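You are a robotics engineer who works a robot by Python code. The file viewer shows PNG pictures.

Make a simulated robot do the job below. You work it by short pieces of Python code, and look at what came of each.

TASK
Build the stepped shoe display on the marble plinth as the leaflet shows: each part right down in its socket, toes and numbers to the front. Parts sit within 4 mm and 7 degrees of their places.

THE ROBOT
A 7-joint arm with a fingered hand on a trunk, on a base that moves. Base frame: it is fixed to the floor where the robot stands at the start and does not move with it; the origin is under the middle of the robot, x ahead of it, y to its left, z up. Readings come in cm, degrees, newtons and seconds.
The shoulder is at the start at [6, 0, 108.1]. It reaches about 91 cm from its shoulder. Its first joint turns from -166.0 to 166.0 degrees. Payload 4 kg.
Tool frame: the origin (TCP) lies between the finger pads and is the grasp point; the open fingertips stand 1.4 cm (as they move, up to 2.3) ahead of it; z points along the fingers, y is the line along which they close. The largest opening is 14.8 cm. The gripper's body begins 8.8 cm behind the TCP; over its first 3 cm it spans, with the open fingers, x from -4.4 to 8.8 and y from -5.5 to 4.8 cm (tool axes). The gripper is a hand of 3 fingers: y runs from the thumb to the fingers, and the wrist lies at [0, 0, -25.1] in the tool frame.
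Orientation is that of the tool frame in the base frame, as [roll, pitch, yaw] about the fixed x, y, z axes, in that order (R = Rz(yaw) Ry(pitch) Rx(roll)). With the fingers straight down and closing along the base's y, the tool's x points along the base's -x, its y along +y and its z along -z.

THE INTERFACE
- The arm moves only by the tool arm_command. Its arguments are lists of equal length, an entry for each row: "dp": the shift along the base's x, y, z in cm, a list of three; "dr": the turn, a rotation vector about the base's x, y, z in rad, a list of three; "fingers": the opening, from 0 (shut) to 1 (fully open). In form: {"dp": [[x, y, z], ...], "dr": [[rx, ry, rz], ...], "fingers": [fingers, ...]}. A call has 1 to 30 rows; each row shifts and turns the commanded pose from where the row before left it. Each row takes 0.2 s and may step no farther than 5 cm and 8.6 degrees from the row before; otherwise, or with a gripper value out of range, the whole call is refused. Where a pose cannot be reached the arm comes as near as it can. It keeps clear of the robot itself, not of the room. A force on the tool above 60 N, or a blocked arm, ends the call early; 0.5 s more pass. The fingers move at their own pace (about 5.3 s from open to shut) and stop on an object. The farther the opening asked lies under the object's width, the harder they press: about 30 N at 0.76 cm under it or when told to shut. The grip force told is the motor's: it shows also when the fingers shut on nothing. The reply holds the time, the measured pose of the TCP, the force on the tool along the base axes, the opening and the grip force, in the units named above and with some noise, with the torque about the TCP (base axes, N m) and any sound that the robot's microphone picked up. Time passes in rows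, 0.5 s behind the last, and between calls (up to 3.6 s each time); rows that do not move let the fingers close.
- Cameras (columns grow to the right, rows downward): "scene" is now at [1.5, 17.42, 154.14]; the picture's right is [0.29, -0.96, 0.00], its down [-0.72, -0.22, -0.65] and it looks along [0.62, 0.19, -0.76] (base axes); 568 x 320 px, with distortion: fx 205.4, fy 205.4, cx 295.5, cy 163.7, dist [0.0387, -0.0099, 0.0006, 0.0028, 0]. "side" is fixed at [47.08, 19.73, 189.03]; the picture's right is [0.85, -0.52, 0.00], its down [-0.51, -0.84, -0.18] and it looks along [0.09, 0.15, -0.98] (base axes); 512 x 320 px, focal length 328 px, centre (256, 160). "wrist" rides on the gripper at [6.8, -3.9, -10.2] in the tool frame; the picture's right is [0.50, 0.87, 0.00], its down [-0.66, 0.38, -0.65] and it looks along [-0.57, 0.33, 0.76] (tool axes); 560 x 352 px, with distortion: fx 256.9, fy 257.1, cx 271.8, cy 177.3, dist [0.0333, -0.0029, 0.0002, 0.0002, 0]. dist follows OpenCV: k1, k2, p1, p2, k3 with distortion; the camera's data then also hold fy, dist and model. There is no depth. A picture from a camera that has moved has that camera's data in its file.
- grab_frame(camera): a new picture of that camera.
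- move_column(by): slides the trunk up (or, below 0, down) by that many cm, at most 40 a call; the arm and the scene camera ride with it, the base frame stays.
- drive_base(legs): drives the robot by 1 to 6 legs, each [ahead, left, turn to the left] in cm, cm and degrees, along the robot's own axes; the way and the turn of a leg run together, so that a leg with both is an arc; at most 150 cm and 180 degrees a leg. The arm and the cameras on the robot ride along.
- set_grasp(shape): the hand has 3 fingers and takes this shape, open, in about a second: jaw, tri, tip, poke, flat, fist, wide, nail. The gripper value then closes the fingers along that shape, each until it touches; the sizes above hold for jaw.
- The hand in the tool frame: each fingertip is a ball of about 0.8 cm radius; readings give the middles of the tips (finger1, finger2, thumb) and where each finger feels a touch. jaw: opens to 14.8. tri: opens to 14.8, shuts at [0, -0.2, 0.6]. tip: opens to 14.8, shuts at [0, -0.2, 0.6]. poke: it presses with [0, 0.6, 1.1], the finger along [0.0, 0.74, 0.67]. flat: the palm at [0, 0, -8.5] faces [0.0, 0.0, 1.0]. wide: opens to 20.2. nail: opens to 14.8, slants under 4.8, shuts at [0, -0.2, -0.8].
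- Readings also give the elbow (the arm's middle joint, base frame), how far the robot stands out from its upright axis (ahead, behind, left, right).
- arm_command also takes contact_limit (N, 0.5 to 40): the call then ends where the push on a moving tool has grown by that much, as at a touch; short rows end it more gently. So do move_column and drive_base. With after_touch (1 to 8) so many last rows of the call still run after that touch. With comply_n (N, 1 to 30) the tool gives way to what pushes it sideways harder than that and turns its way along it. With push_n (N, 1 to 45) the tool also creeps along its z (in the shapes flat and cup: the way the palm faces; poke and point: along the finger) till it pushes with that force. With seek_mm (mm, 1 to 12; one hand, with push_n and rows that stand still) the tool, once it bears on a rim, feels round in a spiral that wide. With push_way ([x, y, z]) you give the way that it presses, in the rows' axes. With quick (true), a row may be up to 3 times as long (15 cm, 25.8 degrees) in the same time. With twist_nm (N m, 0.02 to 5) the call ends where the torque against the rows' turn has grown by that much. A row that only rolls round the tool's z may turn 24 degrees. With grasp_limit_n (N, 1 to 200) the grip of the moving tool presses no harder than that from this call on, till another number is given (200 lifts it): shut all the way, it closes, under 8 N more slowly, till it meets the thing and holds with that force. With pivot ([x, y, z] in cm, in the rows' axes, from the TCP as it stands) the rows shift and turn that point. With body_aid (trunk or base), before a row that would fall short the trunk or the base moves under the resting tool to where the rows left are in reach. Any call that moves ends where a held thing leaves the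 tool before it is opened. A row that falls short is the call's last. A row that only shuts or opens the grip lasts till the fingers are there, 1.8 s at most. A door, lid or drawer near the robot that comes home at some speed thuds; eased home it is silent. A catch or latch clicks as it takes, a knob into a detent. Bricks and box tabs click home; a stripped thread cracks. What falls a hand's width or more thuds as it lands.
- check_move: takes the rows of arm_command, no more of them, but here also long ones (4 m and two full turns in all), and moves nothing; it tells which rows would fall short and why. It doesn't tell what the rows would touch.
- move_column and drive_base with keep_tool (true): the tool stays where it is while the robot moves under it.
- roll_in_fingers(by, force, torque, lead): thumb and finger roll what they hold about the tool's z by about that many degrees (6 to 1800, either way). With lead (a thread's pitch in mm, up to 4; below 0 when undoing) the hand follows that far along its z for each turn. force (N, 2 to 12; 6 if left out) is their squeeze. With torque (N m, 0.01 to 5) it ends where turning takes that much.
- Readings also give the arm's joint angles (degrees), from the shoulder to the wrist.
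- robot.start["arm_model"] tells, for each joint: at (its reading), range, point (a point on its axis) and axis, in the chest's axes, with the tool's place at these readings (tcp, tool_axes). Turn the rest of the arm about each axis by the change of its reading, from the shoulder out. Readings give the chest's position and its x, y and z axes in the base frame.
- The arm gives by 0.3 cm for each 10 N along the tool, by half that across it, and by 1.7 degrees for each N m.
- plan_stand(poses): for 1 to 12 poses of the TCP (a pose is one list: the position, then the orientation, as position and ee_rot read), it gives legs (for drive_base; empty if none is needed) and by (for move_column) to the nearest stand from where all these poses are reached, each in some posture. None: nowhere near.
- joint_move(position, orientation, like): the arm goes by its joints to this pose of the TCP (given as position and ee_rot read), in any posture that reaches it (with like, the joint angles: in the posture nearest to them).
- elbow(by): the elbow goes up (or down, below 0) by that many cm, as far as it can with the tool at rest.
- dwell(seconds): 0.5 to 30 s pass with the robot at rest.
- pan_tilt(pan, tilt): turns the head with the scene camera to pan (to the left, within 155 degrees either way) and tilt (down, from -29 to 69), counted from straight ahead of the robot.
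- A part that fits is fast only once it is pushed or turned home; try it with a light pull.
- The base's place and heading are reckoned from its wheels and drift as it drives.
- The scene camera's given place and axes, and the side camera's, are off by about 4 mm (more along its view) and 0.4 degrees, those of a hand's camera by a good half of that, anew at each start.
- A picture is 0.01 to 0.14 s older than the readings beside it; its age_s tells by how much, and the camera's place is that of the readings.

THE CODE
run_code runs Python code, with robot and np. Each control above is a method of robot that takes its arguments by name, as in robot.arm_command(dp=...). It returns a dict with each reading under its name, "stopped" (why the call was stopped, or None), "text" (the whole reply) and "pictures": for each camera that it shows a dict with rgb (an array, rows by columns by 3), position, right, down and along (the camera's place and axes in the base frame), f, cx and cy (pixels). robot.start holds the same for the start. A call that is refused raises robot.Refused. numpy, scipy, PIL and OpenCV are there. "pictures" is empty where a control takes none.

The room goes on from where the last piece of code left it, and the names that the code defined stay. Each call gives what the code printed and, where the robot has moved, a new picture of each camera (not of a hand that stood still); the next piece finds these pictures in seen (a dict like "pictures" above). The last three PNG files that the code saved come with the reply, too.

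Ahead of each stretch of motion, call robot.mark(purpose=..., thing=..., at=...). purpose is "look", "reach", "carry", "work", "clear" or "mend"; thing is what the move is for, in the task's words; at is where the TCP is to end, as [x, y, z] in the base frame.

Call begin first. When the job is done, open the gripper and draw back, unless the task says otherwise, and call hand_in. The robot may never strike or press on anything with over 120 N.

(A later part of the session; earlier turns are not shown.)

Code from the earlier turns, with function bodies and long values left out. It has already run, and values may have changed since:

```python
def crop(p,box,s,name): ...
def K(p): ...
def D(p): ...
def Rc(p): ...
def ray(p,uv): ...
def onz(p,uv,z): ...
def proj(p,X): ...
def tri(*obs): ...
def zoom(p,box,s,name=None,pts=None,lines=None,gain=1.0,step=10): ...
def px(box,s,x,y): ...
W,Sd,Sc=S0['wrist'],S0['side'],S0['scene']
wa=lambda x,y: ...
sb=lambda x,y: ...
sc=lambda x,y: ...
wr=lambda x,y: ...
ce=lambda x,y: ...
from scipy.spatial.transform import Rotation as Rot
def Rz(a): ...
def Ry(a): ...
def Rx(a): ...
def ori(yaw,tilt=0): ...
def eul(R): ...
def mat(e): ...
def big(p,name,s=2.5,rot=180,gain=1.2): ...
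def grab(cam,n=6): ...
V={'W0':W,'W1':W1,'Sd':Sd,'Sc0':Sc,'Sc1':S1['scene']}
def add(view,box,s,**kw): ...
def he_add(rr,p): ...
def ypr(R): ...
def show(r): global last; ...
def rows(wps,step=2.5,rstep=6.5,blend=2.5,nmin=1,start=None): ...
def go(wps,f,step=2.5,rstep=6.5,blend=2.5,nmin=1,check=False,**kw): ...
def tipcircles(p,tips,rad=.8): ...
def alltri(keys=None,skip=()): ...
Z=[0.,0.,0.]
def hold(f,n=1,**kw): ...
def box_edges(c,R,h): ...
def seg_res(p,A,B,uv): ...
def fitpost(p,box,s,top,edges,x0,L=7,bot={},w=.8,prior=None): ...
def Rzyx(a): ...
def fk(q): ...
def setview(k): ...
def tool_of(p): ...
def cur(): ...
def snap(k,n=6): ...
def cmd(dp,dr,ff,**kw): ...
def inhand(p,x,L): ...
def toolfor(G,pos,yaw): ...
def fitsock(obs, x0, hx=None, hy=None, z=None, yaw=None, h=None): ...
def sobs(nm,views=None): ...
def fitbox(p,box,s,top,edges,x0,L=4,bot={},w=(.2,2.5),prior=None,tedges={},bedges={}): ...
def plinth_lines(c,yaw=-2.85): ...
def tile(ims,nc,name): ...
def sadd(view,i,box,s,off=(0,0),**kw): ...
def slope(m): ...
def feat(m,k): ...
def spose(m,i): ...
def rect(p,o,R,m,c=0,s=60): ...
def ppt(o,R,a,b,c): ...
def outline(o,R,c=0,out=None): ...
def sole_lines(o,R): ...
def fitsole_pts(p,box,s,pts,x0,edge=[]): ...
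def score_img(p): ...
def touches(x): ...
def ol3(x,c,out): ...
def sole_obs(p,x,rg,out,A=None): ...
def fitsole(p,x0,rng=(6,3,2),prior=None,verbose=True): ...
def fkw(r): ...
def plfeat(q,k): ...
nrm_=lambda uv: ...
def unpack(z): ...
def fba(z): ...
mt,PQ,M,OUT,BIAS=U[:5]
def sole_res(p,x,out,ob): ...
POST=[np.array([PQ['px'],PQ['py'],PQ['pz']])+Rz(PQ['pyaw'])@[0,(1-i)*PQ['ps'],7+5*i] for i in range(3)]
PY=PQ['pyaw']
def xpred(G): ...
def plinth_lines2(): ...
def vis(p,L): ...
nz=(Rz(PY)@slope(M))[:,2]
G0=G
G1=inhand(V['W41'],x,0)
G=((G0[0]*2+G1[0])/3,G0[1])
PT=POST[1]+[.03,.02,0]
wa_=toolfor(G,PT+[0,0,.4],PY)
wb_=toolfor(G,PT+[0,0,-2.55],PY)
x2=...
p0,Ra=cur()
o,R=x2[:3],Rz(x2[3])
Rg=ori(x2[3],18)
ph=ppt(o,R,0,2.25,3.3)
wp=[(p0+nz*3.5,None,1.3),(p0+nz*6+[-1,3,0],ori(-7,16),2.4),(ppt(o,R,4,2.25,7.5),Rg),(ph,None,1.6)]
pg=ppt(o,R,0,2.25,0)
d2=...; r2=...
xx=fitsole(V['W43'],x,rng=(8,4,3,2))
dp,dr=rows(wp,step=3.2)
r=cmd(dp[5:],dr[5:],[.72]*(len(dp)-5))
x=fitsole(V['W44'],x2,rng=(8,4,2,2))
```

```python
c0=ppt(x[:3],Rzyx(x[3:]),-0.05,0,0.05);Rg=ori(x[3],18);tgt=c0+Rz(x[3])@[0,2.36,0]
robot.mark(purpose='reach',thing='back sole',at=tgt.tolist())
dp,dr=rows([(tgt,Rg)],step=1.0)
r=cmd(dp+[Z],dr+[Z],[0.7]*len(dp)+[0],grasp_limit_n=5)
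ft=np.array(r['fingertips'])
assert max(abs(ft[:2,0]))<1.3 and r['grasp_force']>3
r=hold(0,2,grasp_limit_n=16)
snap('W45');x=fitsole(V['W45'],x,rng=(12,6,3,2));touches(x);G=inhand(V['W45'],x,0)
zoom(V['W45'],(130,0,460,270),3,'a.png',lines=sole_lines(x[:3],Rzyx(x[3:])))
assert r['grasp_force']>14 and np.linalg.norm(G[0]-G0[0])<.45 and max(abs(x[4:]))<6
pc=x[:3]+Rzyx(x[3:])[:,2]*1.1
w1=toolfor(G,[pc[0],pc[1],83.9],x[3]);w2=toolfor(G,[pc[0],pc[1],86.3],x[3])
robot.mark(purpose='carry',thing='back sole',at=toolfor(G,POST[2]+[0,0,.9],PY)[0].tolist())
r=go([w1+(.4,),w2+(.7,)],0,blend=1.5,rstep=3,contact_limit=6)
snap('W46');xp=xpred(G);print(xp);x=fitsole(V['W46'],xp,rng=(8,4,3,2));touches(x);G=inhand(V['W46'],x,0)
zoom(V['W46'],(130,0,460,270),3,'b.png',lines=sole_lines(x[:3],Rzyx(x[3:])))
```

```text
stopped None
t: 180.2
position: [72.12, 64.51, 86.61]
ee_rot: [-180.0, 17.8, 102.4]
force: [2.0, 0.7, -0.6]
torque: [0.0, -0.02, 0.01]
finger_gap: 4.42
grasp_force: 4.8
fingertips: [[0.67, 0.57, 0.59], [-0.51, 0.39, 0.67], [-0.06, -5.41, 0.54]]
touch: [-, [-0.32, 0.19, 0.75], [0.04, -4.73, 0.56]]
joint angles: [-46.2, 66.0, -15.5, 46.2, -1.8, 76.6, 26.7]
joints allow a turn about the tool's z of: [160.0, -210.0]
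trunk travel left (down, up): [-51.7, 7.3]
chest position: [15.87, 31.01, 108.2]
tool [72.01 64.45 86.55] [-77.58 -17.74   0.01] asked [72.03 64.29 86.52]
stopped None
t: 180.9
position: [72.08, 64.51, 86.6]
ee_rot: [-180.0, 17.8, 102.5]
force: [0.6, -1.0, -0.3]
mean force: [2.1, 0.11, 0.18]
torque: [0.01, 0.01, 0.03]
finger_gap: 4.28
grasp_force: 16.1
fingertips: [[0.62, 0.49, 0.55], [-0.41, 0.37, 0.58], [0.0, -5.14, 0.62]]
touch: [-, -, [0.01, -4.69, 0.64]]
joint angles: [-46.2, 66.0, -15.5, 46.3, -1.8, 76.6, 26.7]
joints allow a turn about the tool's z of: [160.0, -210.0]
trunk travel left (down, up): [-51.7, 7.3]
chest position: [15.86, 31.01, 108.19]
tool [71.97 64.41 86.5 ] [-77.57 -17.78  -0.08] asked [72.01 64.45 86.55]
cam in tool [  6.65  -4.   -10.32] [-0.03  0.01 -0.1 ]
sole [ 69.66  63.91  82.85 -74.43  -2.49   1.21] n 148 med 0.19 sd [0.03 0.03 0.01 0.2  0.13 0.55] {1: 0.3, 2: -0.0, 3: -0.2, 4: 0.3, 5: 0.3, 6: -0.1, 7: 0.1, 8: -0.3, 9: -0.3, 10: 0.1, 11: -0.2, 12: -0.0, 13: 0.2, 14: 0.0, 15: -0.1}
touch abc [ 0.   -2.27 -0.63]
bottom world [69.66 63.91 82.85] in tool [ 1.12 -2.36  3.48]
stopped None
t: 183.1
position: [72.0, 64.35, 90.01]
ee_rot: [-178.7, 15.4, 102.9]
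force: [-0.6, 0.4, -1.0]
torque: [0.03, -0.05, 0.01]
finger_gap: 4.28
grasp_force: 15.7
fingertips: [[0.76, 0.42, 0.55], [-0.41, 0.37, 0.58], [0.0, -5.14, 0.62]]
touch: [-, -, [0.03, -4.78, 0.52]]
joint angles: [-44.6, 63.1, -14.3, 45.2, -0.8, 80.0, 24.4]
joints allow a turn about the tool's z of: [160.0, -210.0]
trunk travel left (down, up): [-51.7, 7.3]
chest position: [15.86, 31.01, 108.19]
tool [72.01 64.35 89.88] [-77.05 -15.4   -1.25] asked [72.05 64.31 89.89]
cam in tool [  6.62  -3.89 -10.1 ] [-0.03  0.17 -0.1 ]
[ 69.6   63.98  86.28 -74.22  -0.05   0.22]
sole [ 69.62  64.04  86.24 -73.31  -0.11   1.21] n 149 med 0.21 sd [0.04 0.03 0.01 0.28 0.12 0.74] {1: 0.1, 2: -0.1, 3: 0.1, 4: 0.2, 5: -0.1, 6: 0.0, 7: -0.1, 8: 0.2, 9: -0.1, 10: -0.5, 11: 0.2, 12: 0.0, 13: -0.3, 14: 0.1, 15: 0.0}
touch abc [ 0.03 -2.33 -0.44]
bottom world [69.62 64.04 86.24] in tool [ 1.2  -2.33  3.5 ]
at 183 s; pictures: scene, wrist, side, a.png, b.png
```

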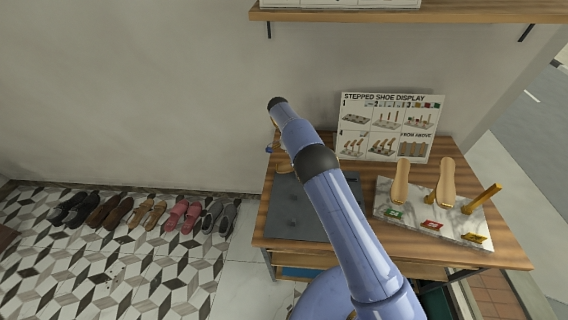

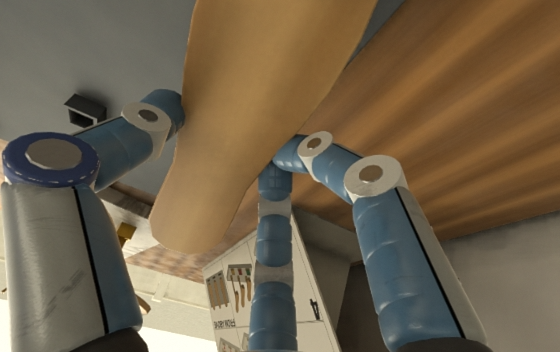

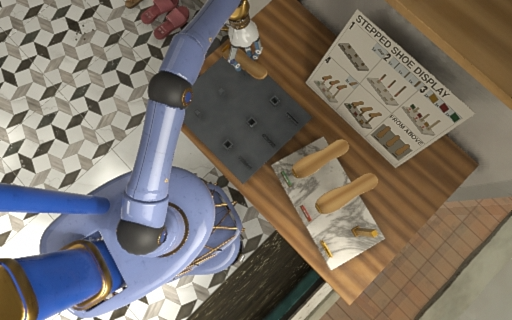

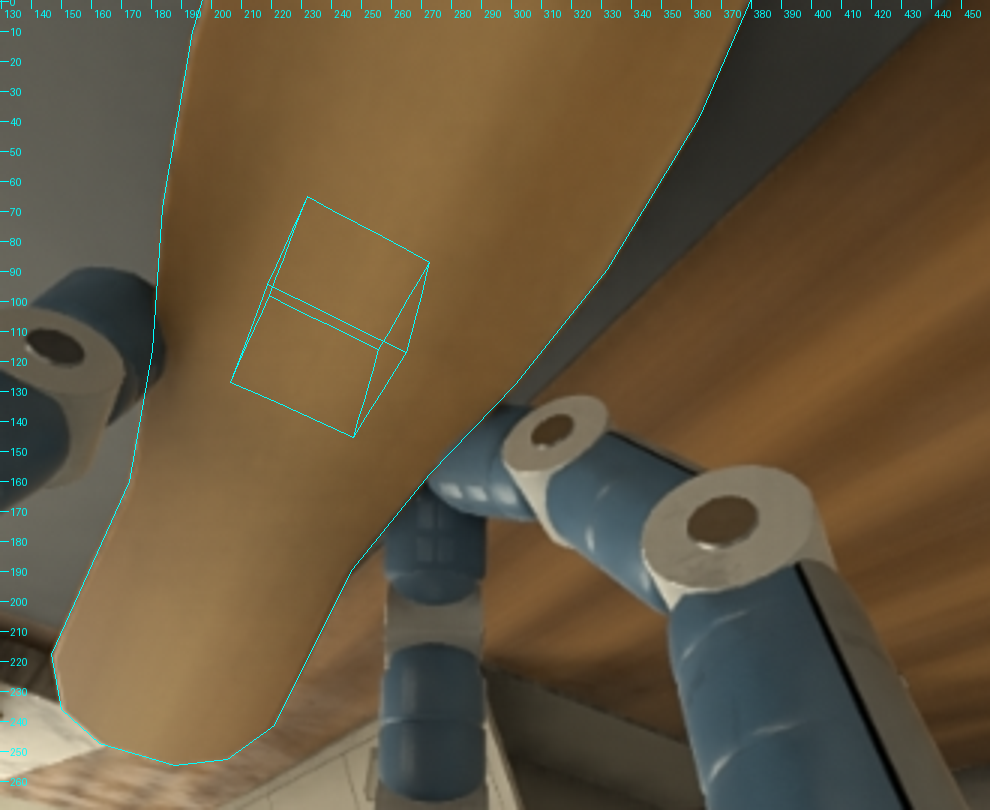

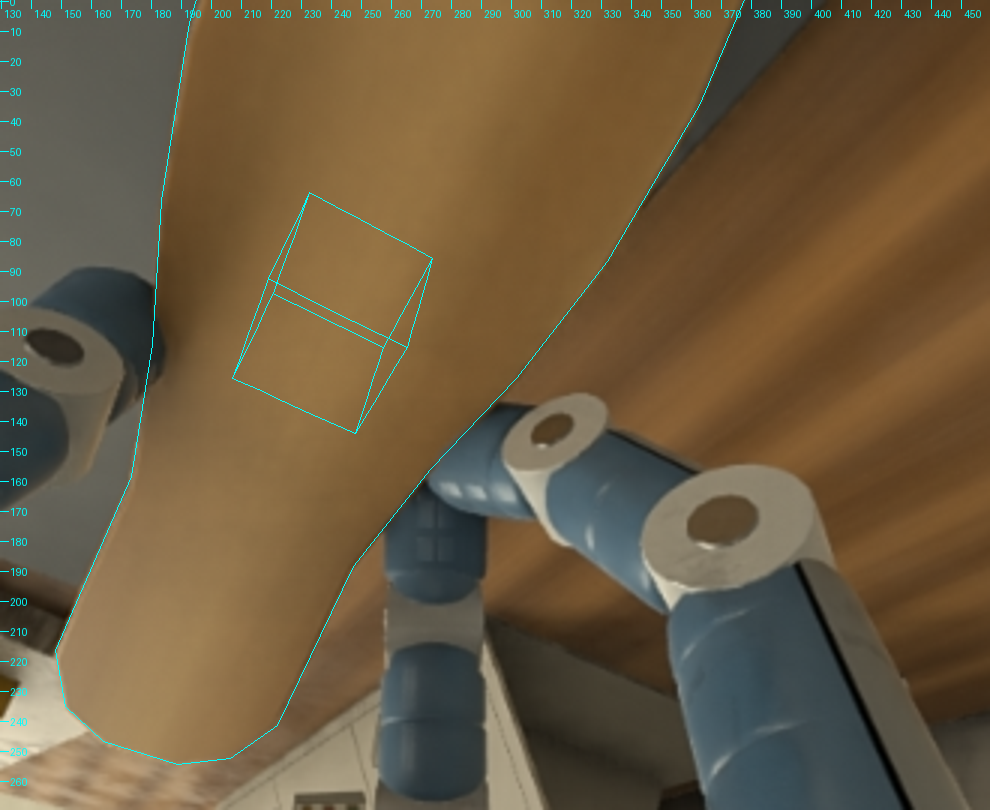

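```python
G0=G
w3=toolfor(G,[x[0]-.8,x[1]-4,91.5],x[3]+4);w35=toolfor(G,[69,33,102],-38)
w4=toolfor(G,POST[2]+[-.6,4,3.8],PY-4);w5=toolfor(G,POST[2]+[0,0,2.5],PY);w6=toolfor(G,POST[2]+[0,0,0.9],PY)
dp,dr=rows([w3+(2,),w35+(3.3,),w4+(3.3,),w5+(1.8,),w6+(.8,)],rstep=5.5,blend=3)
c=robot.check_move(dp=dp,dr=dr,fingers=[0]*len(dp))['text'];print(len(dp),c);assert c.startswith('every row')
r=cmd(dp,dr,[0]*len(dp))
snap('W47')
print(xpred(G));x=fitsole(V['W47'],xpred(G),rng=(4,3,2));touches(x);G1=inhand(V['W47'],x,0)
zoom(V['W47'],(0,0,560,352),3,'a.png',lines=sole_lines(xpred(G)[:3],Rzyx(xpred(G)[3:]))+vis(V['W47'],plinth_lines2()))
```

```text
28 every row is in reach
fingertips at the last pose, as now bent (base frame): [[71.8, 2.2, 103.4], [72.8, 2.1, 103.6], [71.8, -3.4, 103.8]]
stopped None
t: 189.2
position: [72.22, 1.75, 104.13]
ee_rot: [-177.2, 15.3, 174.1]
force: [0.2, -0.8, -0.7]
torque: [0.06, -0.02, -0.02]
finger_gap: 4.28
grasp_force: 15.8
fingertips: [[0.76, 0.42, 0.55], [-0.41, 0.37, 0.58], [0.0, -5.14, 0.62]]
touch: [-, -, [0.0, -4.85, 0.56]]
joint angles: [24.6, 30.5, -10.5, 79.1, 11.8, 56.3, -122.2]
joints allow a turn about the tool's z of: [320.0, -90.0]
trunk travel left (down, up): [-51.7, 7.3]
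chest position: [15.85, 30.98, 108.18]
tool [ 72.28   1.79 103.98] [ -5.9  -15.38  -2.77] asked [ 72.25   1.82 104.01]
cam in tool [  6.75  -4.14 -10.29] [-0.06  0.01 -0.14]
[ 71.77  -0.67 100.39  -2.56  -0.    -0.25]
sole [ 71.95  -0.81 100.43  -3.49   0.3   -3.33] n 156 med 0.25 sd [0.05 0.03 0.02 0.2  0.13 0.57] {1: -1.0, 2: -0.8, 3: 0.3, 4: 0.7, 5: 0.3, 6: 0.1, 7: -0.0, 8: -0.2, 9: -0.3, 10: 0.1, 11: -0.0, 12: 0.1, 13: 0.8, 14: 0.3, 15: -0.1, 16: -0.2}
touch abc [-0.16 -2.44 -0.57]
bottom world [ 71.95  -0.81 100.43] in tool [ 0.99 -2.45  3.53]
at 189 s; pictures: scene, wrist, side, a.png
```

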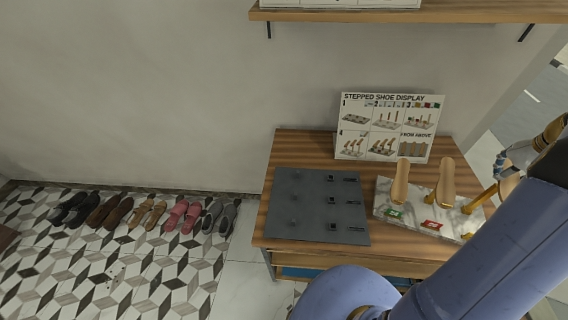

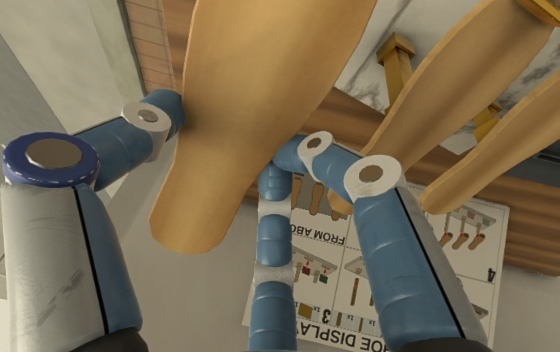

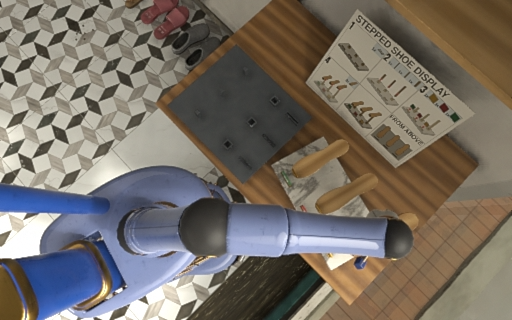

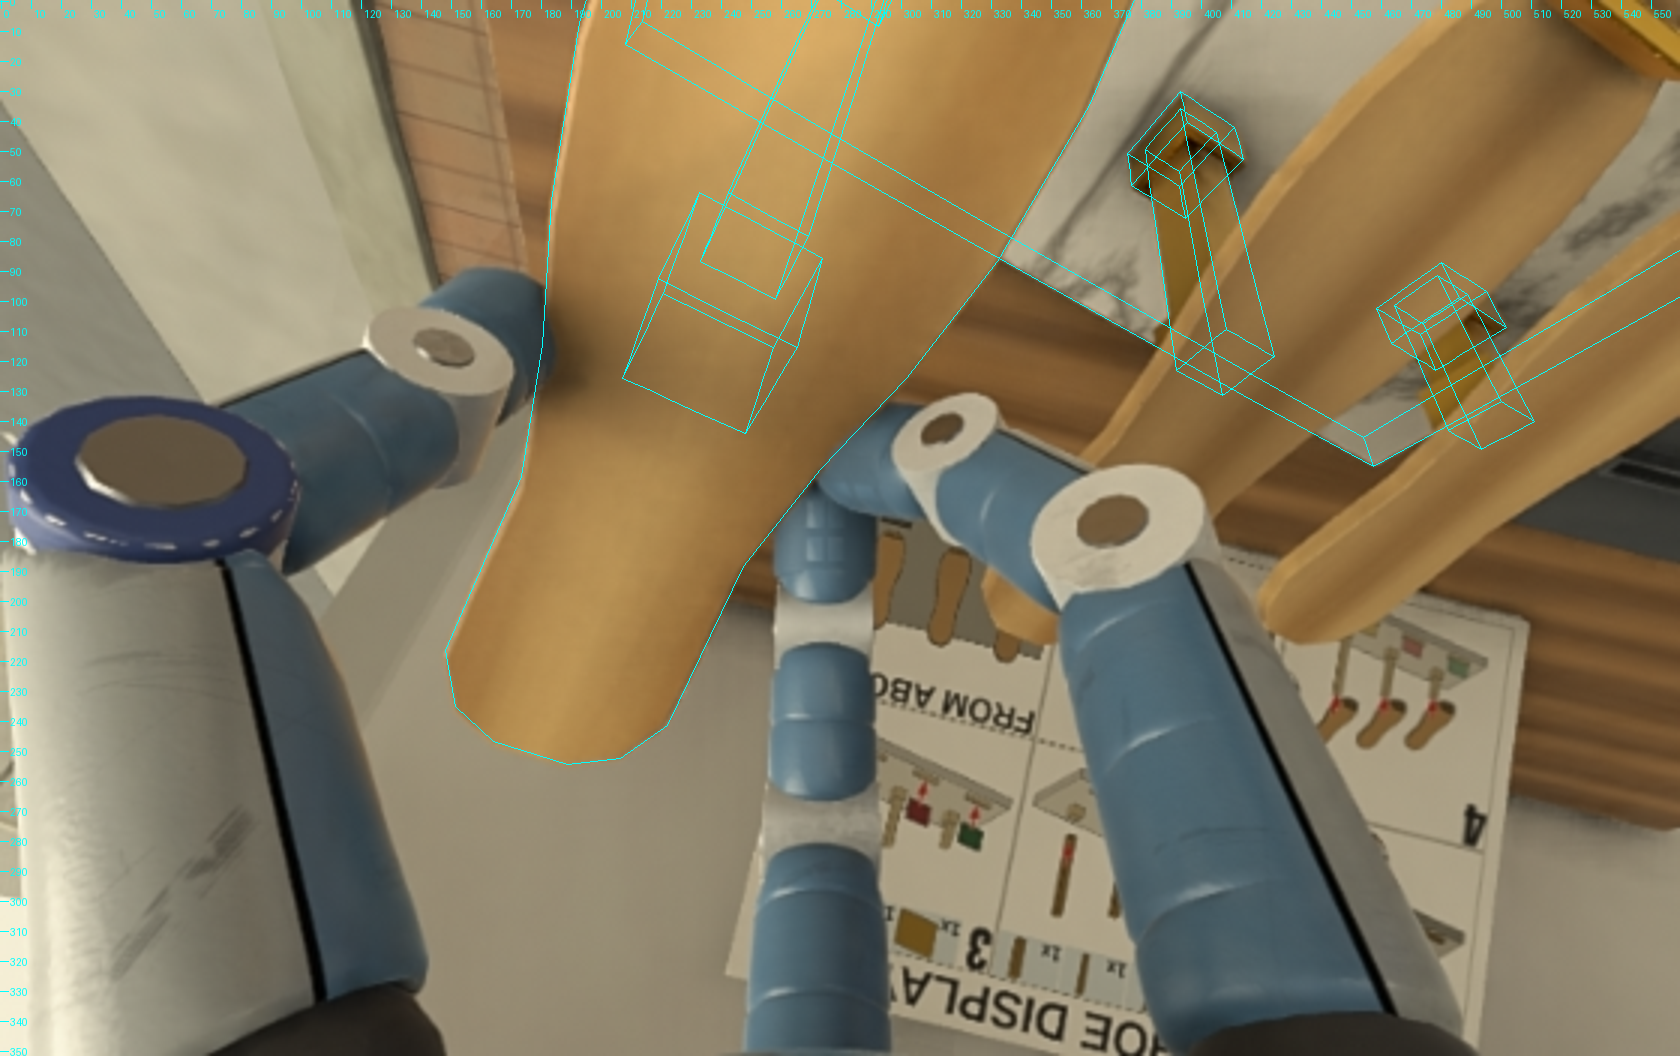

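```python
G=(G0[0]*.6+G1[0]*.4,Rot.from_matrix(np.array([G0[1],G1[1]])).mean([.6,.4]).as_matrix())
PT=POST[2]+[.05,.0,0]
wa_=toolfor(G,PT+[0,0,.4],PY);wb_=toolfor(G,PT+[0,0,-2.55],PY)
robot.mark(purpose='carry',thing='back sole',at=wb_[0].tolist())
dp,dr=rows([wa_+(.25,),wb_+(.22,)],blend=1)
r=cmd(dp+[Z]*2,dr+[Z]*2,[0]*(len(dp)+2),contact_limit=4)
snap('W48')
print(xpred(G));x=fitsole(V['W48'],xpred(G),rng=(8,4,3,2));inhand(V['W48'],x,0);print('depth',POST[2][2]-x[2])
zoom(V['W48'],(130,0,460,270),3,'a.png',lines=sole_lines(x[:3],Rzyx(x[3:])))
```

```text
stopped stopped in row 18: the force on the tool changed by as much as was asked; the commanded pose now lies on the row's line, as far along as the tool got
t: 193.2
position: [72.16, 1.83, 101.06]
ee_rot: [-179.0, 15.3, 173.9]
force: [0.1, 1.0, 1.5]
torque: [-0.07, 0.06, 0.0]
finger_gap: 4.32
grasp_force: 16.3
fingertips: [[0.7, 0.38, 0.49], [-0.41, 0.37, 0.58], [0.0, -5.14, 0.62]]
touch: [-, -, [0.02, -4.76, 0.58]]
joint angles: [26.3, 32.4, -9.1, 81.4, 13.7, 53.2, -124.2]
joints allow a turn about the tool's z of: [320.0, -90.0]
trunk travel left (down, up): [-51.7, 7.3]
chest position: [15.84, 30.99, 108.18]
stopped in row 18: the force on the tool changed by as much as was asked; the commanded pose now lies on the row's line, as far along as the tool got
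tool [ 72.16   1.78 100.89] [ -6.21 -15.22  -0.96] asked [ 72.2   1.8 100.6]
cam in tool [  6.71  -3.94 -10.29] [ 0.06 -0.08  0.06]
[71.73 -0.63 97.24 -2.76  0.18  0.27]
sole [71.87 -0.69 97.3  -3.23  0.97 -1.01] n 157 med 0.25 sd [0.06 0.03 0.02 0.2  0.12 0.58] {1: -1.0, 2: -0.6, 3: 0.2, 4: 0.7, 5: 0.6, 6: 0.2, 7: -0.0, 8: -0.2, 9: -0.2, 10: 0.1, 11: 0.0, 12: 0.2, 13: -0.3, 14: 0.1, 15: -0.0, 16: -0.3}
bottom world [71.87 -0.69 97.3 ] in tool [ 0.97 -2.43  3.5 ]
depth 2.2170456024904297
at 193 s; pictures: scene, wrist, side, a.png
```

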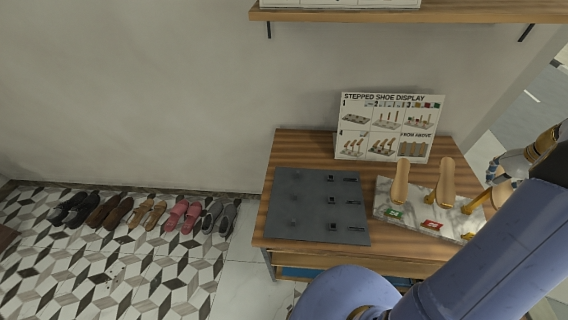

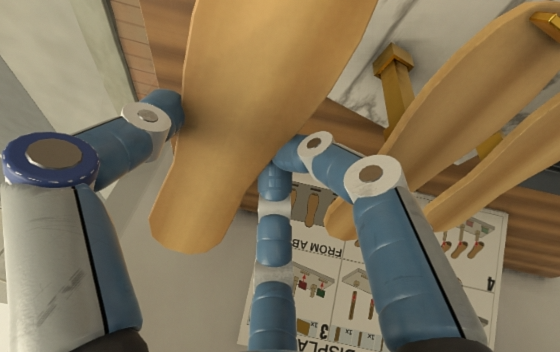

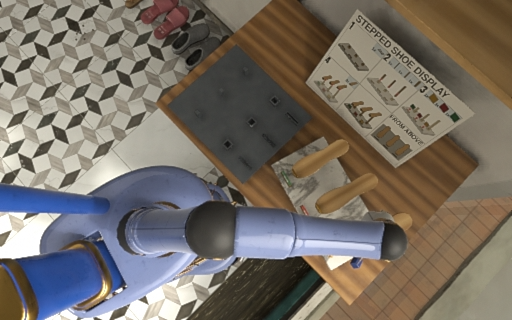

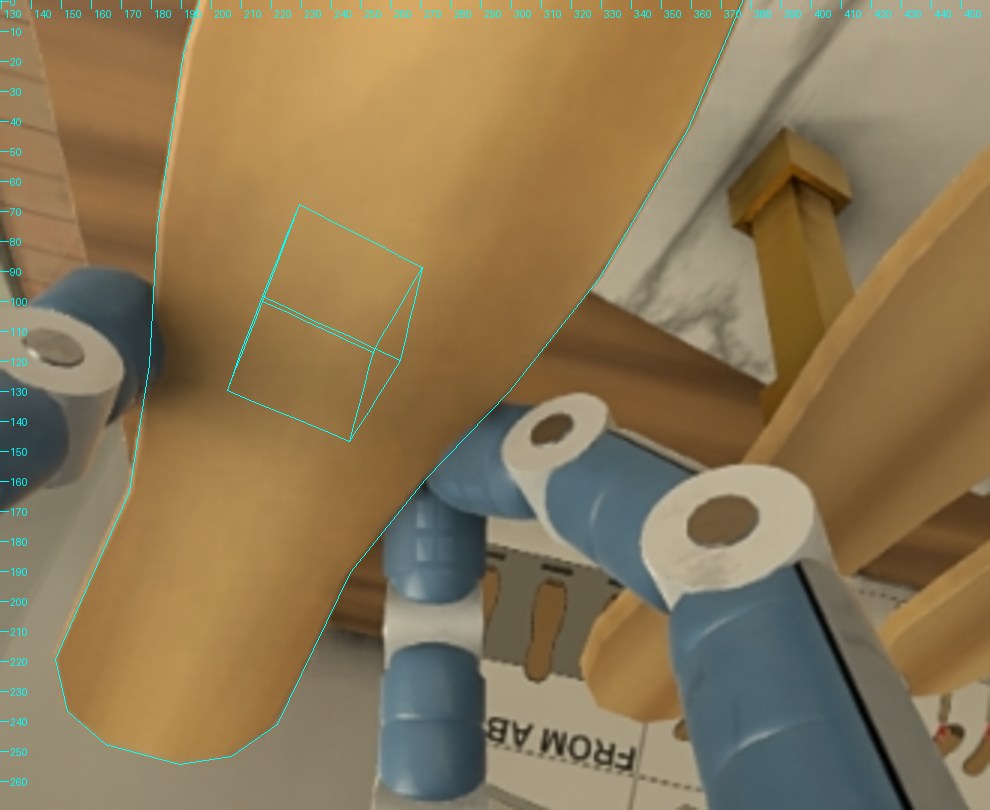

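```python
p0,Ra=cur()
robot.mark(purpose='clear',thing='back sole',at=p0.tolist())
r=hold(0.72,1)
snap('W49');xx=fitsole(V['W49'],x,rng=(12,6,3,2));print('depth',POST[2][2]-xx[2])
for i in range(3):
    xi=fitsole(V['W49'],np.r_[POST[i]-[0,0,2.2],PY,0,0],rng=(6,3,2),verbose=False)
    print(i,'plate centre off',ppt(xi[:3],Rzyx(xi[3:]),0,0,0)-ppt(POST[i]-[0,0,2.2],Rz(PY),0,0,0),'angles',xi[3:]-[PY,0,0])
zoom(V['W49'],(100,0,560,300),3,'a.png',lines=[outline(P_-[0,0,2.2],Rz(PY)) for P_ in POST])
```

```text
stopped None
t: 194.4
position: [72.17, 1.83, 101.01]
ee_rot: [-179.0, 15.3, 173.9]
force: [0.5, -0.3, 0.4]
mean force: [-0.03, -0.03, 0.66]
torque: [-0.01, -0.01, 0.0]
finger_gap: 10.75
grasp_force: 0.0
fingertips: [[5.31, 3.08, 0.5], [-5.32, 3.11, 0.58], [0.05, -6.15, 0.63]]
joint angles: [26.3, 32.4, -9.1, 81.4, 13.7, 53.2, -124.3]
joints allow a turn about the tool's z of: [320.0, -90.0]
trunk travel left (down, up): [-51.7, 7.3]
chest position: [15.85, 30.99, 108.18]
tool [ 72.16   1.78 100.89] [ -6.11 -15.22  -0.98] asked [ 72.16   1.78 100.89]
cam in tool [  6.71  -3.93 -10.24] [ 0.07 -0.05 -0.06]
sole [71.75 -0.65 97.33 -2.84  0.27 -0.98] n 161 med 0.25 sd [0.06 0.03 0.02 0.18 0.12 0.54] {1: -1.4, 2: -0.9, 3: -0.1, 4: 0.6, 5: 0.4, 6: 0.4, 7: -0.1, 8: -0.0, 9: -0.2, 10: 0.0, 11: 0.0, 12: 0.3, 13: -0.5, 14: 0.1, 15: -0.1, 16: -0.4}
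depth 2.1831166938712983
0 plate centre off [-0.07  0.32 -0.14] angles [-1.1  -0.97  0.74]
1 plate centre off [-0.02  0.14 -0.03] angles [ 0.32 -0.06  0.49]
2 plate centre off [0.04 0.03 0.01] angles [-0.23  0.26 -0.94]
at 194 s; pictures: scene, wrist, side, a.png
```

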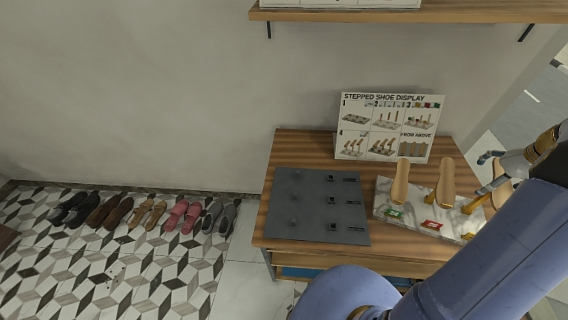

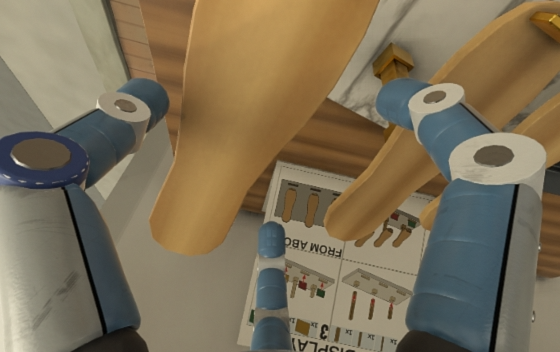

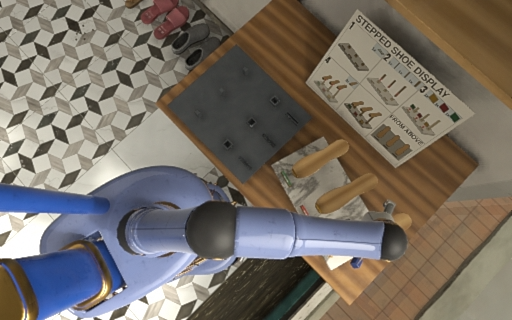

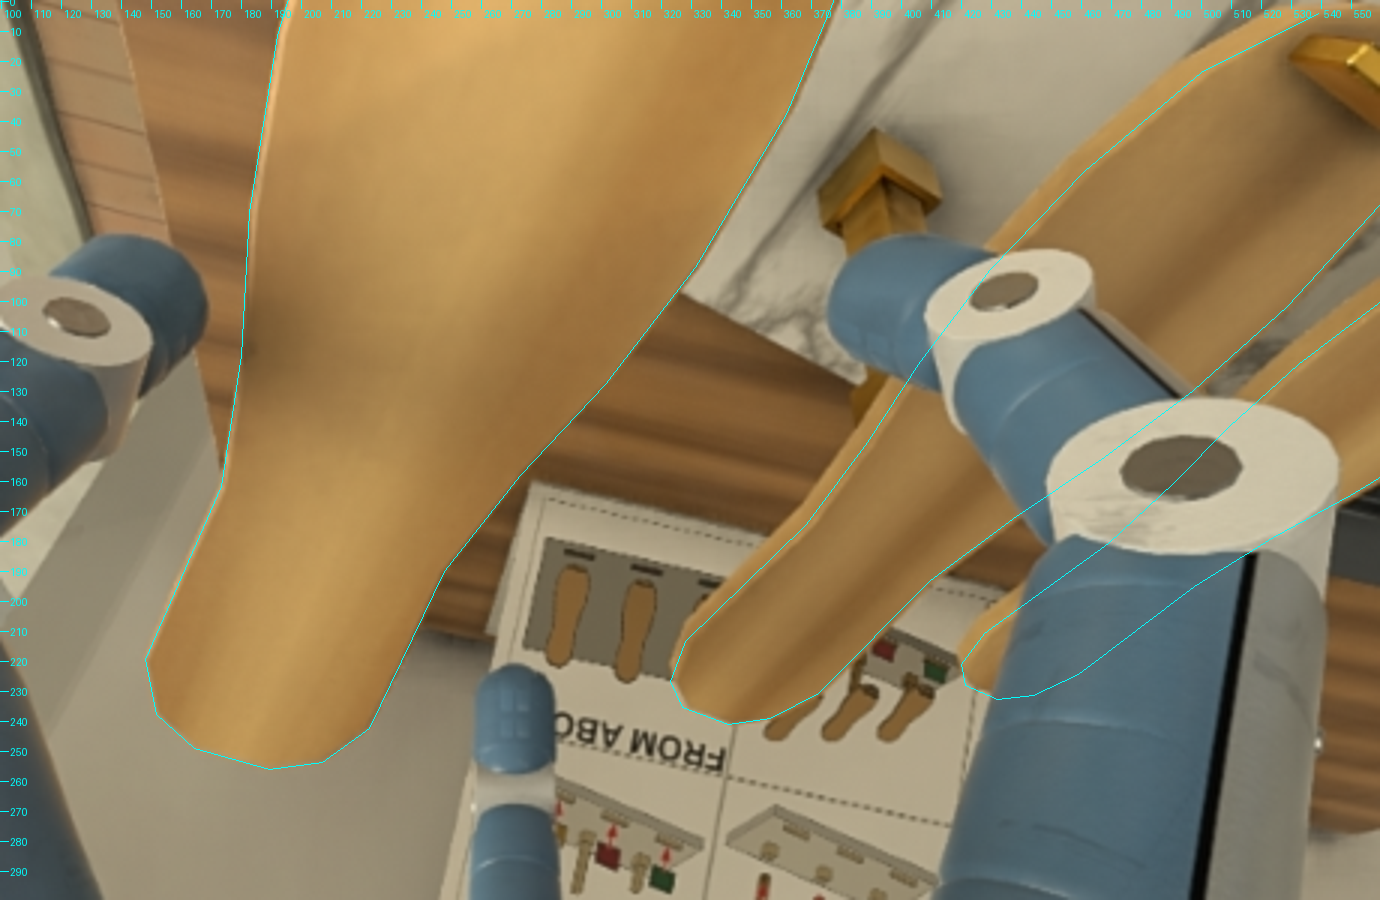

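```python
p0,Ra=cur();pe=np.array([50,3,107.])
robot.mark(purpose='clear',thing='shoe display',at=pe.tolist())
r=go([(p0+nz*4,None,1.3),(p0+nz*6.5+[-3,0,0],None,2.2),(pe,ori(-6,3))],lambda u:.72 if u<.3 else 1.0,step=2.8)
snap('W50',10)
L=[outline(P_-[0,0,2.2],Rz(PY)) for P_ in POST]
c=np.array([PQ['px'],PQ['py'],PQ['pz']])
for i in range(3):
    L+=box_edges(c+Rz(PY)@[PQ['tx'],(1-i)*PQ['ps'],2.1],Rz(PY),[.2,2.5,2.1])+box_edges((POST[i]*[1,1,.5])+[0,0,c[2]/2],Rz(PY),[.8,.8,(7+5*i)/2])
    xi=fitsole(V['W50'],np.r_[POST[i]-[0,0,2.2],PY,0,0],rng=(3,2),verbose=False)
    print(i,'plate centre off',ppt(xi[:3],Rzyx(xi[3:]),0,0,0)-ppt(POST[i]-[0,0,2.2],Rz(PY),0,0,0),'angles',xi[3:]-[PY,0,0])
xi=fitsole(V['W42'],np.r_[POST[0]-[0,0,2.2],PY,0,0],rng=(4,2),verbose=False);print('first sole from near',ppt(xi[:3],Rzyx(xi[3:]),0,0,0)-ppt(POST[0]-[0,0,2.2],Rz(PY),0,0,0),xi[3:]-[PY,0,0])
zoom(V['W50'],(110,40,450,330),4,lines=L).rotate(180).save('a.png');zoom(V['W50'],(110,40,450,330),4).rotate(180).save('b.png')
V['Sd9']=grab('side',6);tile([zoom(Sd,(150,0,490,300),2),zoom(V['Sd9'],(150,0,490,300),2)],2,'c.png')
```

```text
stopped None
t: 197.5
position: [50.07, 3.03, 107.11]
ee_rot: [180.0, 3.1, 173.9]
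force: [0.3, -0.3, -0.4]
torque: [0.03, 0.0, -0.01]
finger_gap: 14.77
grasp_force: 0.1
fingertips: [[7.08, 4.07, 0.63], [-7.19, 4.16, 0.58], [0.02, -8.17, 0.57]]
joint angles: [32.9, 6.7, -13.8, 105.9, 3.9, 65.3, -132.3]
joints allow a turn about the tool's z of: [310.0, -40.0]
trunk travel left (down, up): [-51.7, 7.3]
chest position: [15.84, 30.99, 108.18]
tool [ 50.1    3.04 107.12] [-6.02 -3.05 -0.05] asked [ 50.   3. 107.]
cam in tool [  6.86  -4.05 -10.24] [ 0.02 -0.06 -0.23]
0 plate centre off [-0.22 -0.09  0.13] angles [-0.29  0.39 -1.18]
1 plate centre off [-0.06 -0.01  0.03] angles [-0.06  0.35 -1.02]
2 plate centre off [ 0.13 -0.02 -0.04] angles [-0.24  0.42 -1.72]
first sole from near [-0.1   0.07  0.1 ] [ 0.    0.65 -0.77]
at 198 s; pictures: scene, wrist, side, a.png, b.png, c.png
```

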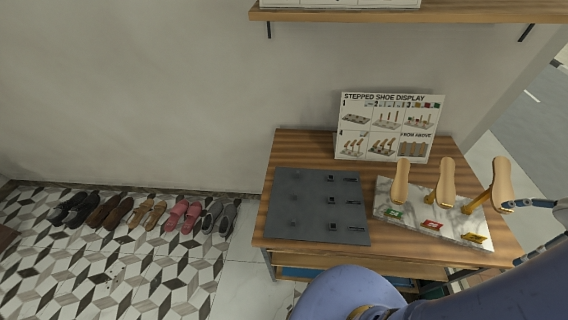

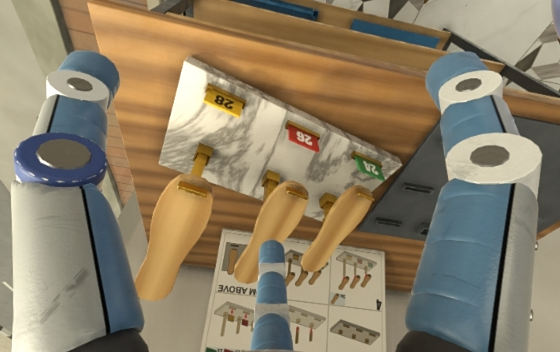

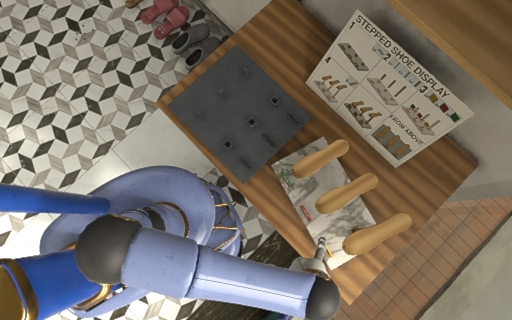

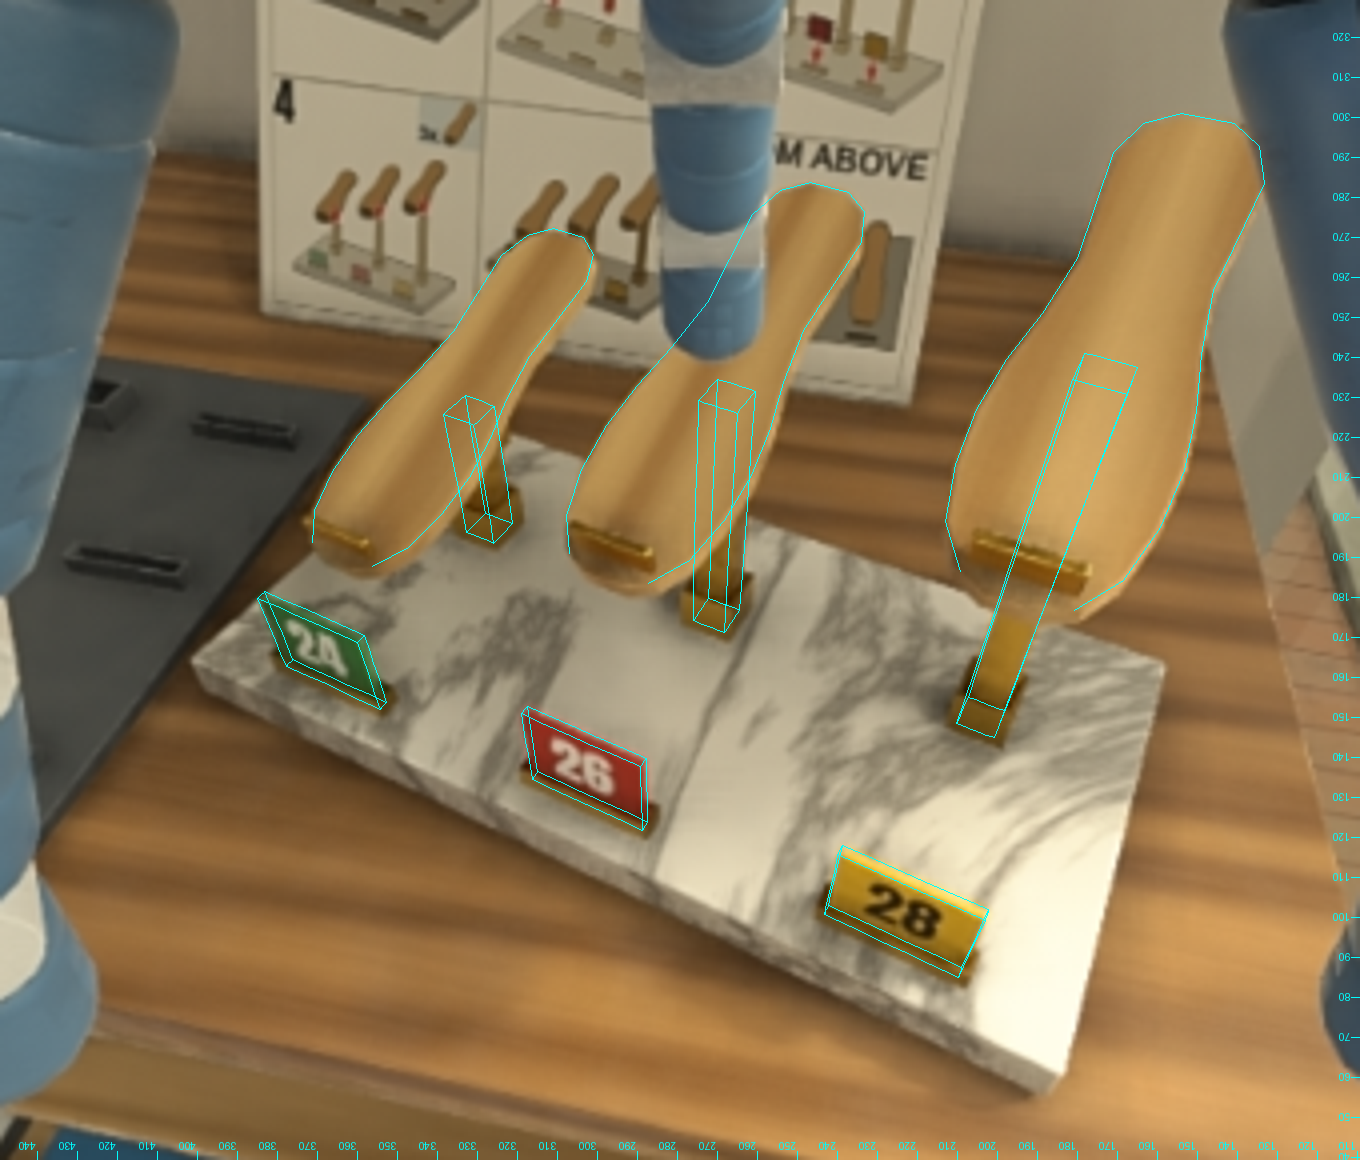

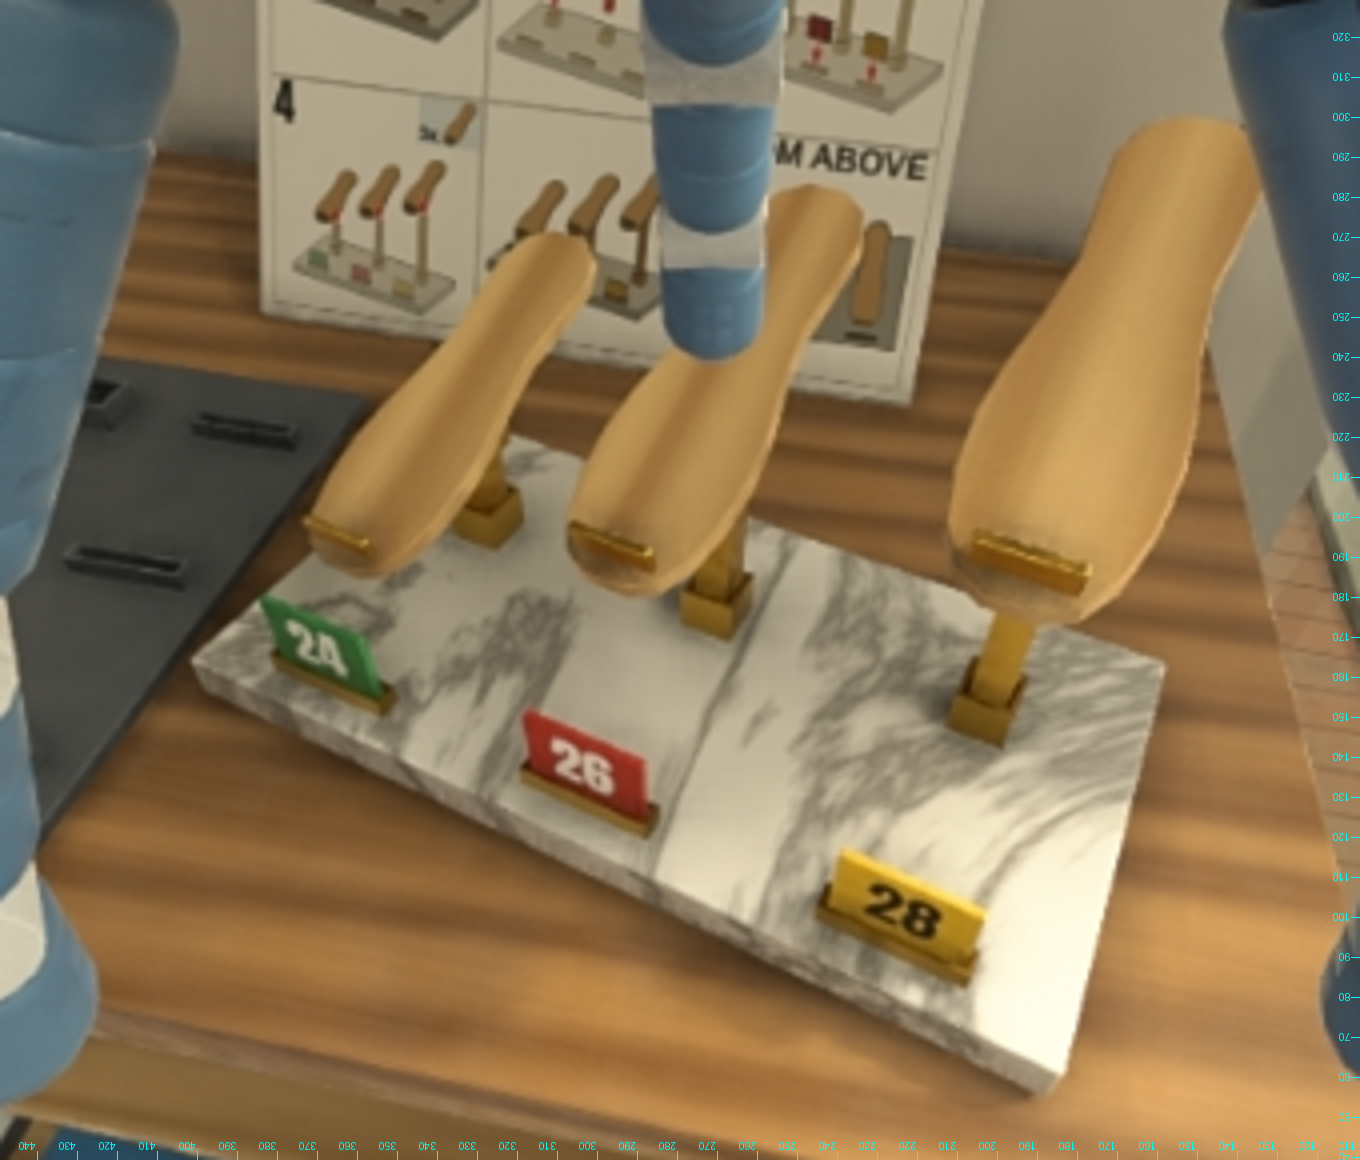

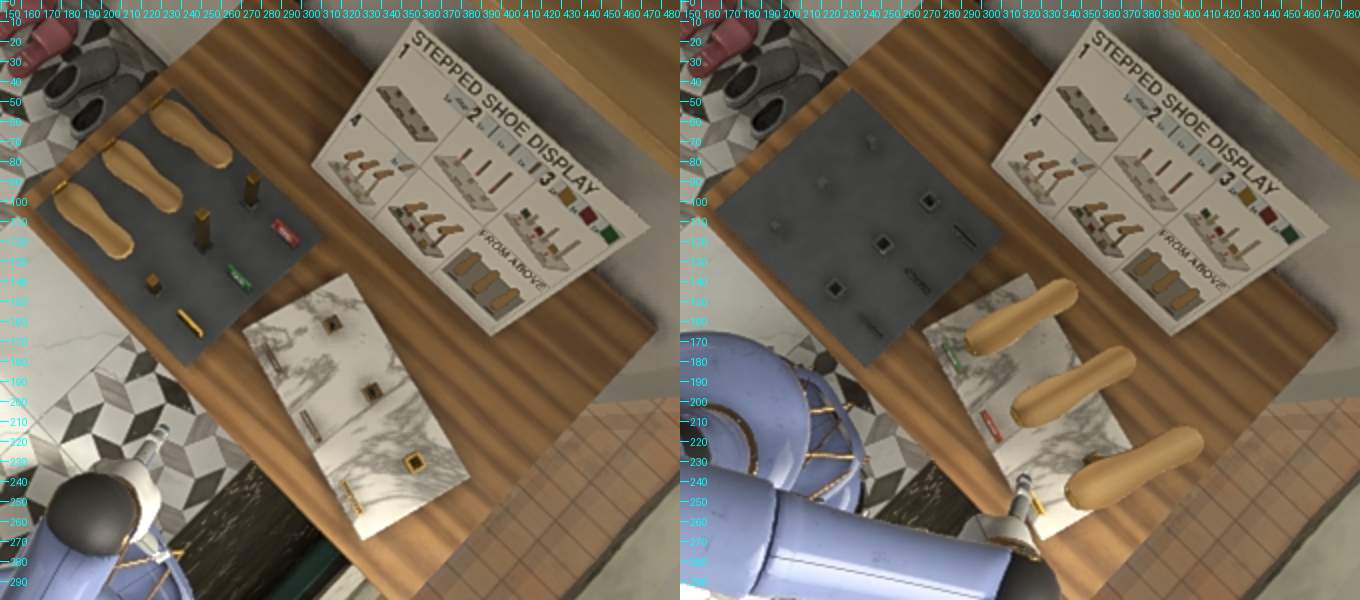

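Request:
hand_in()

```text
Handed in.
```

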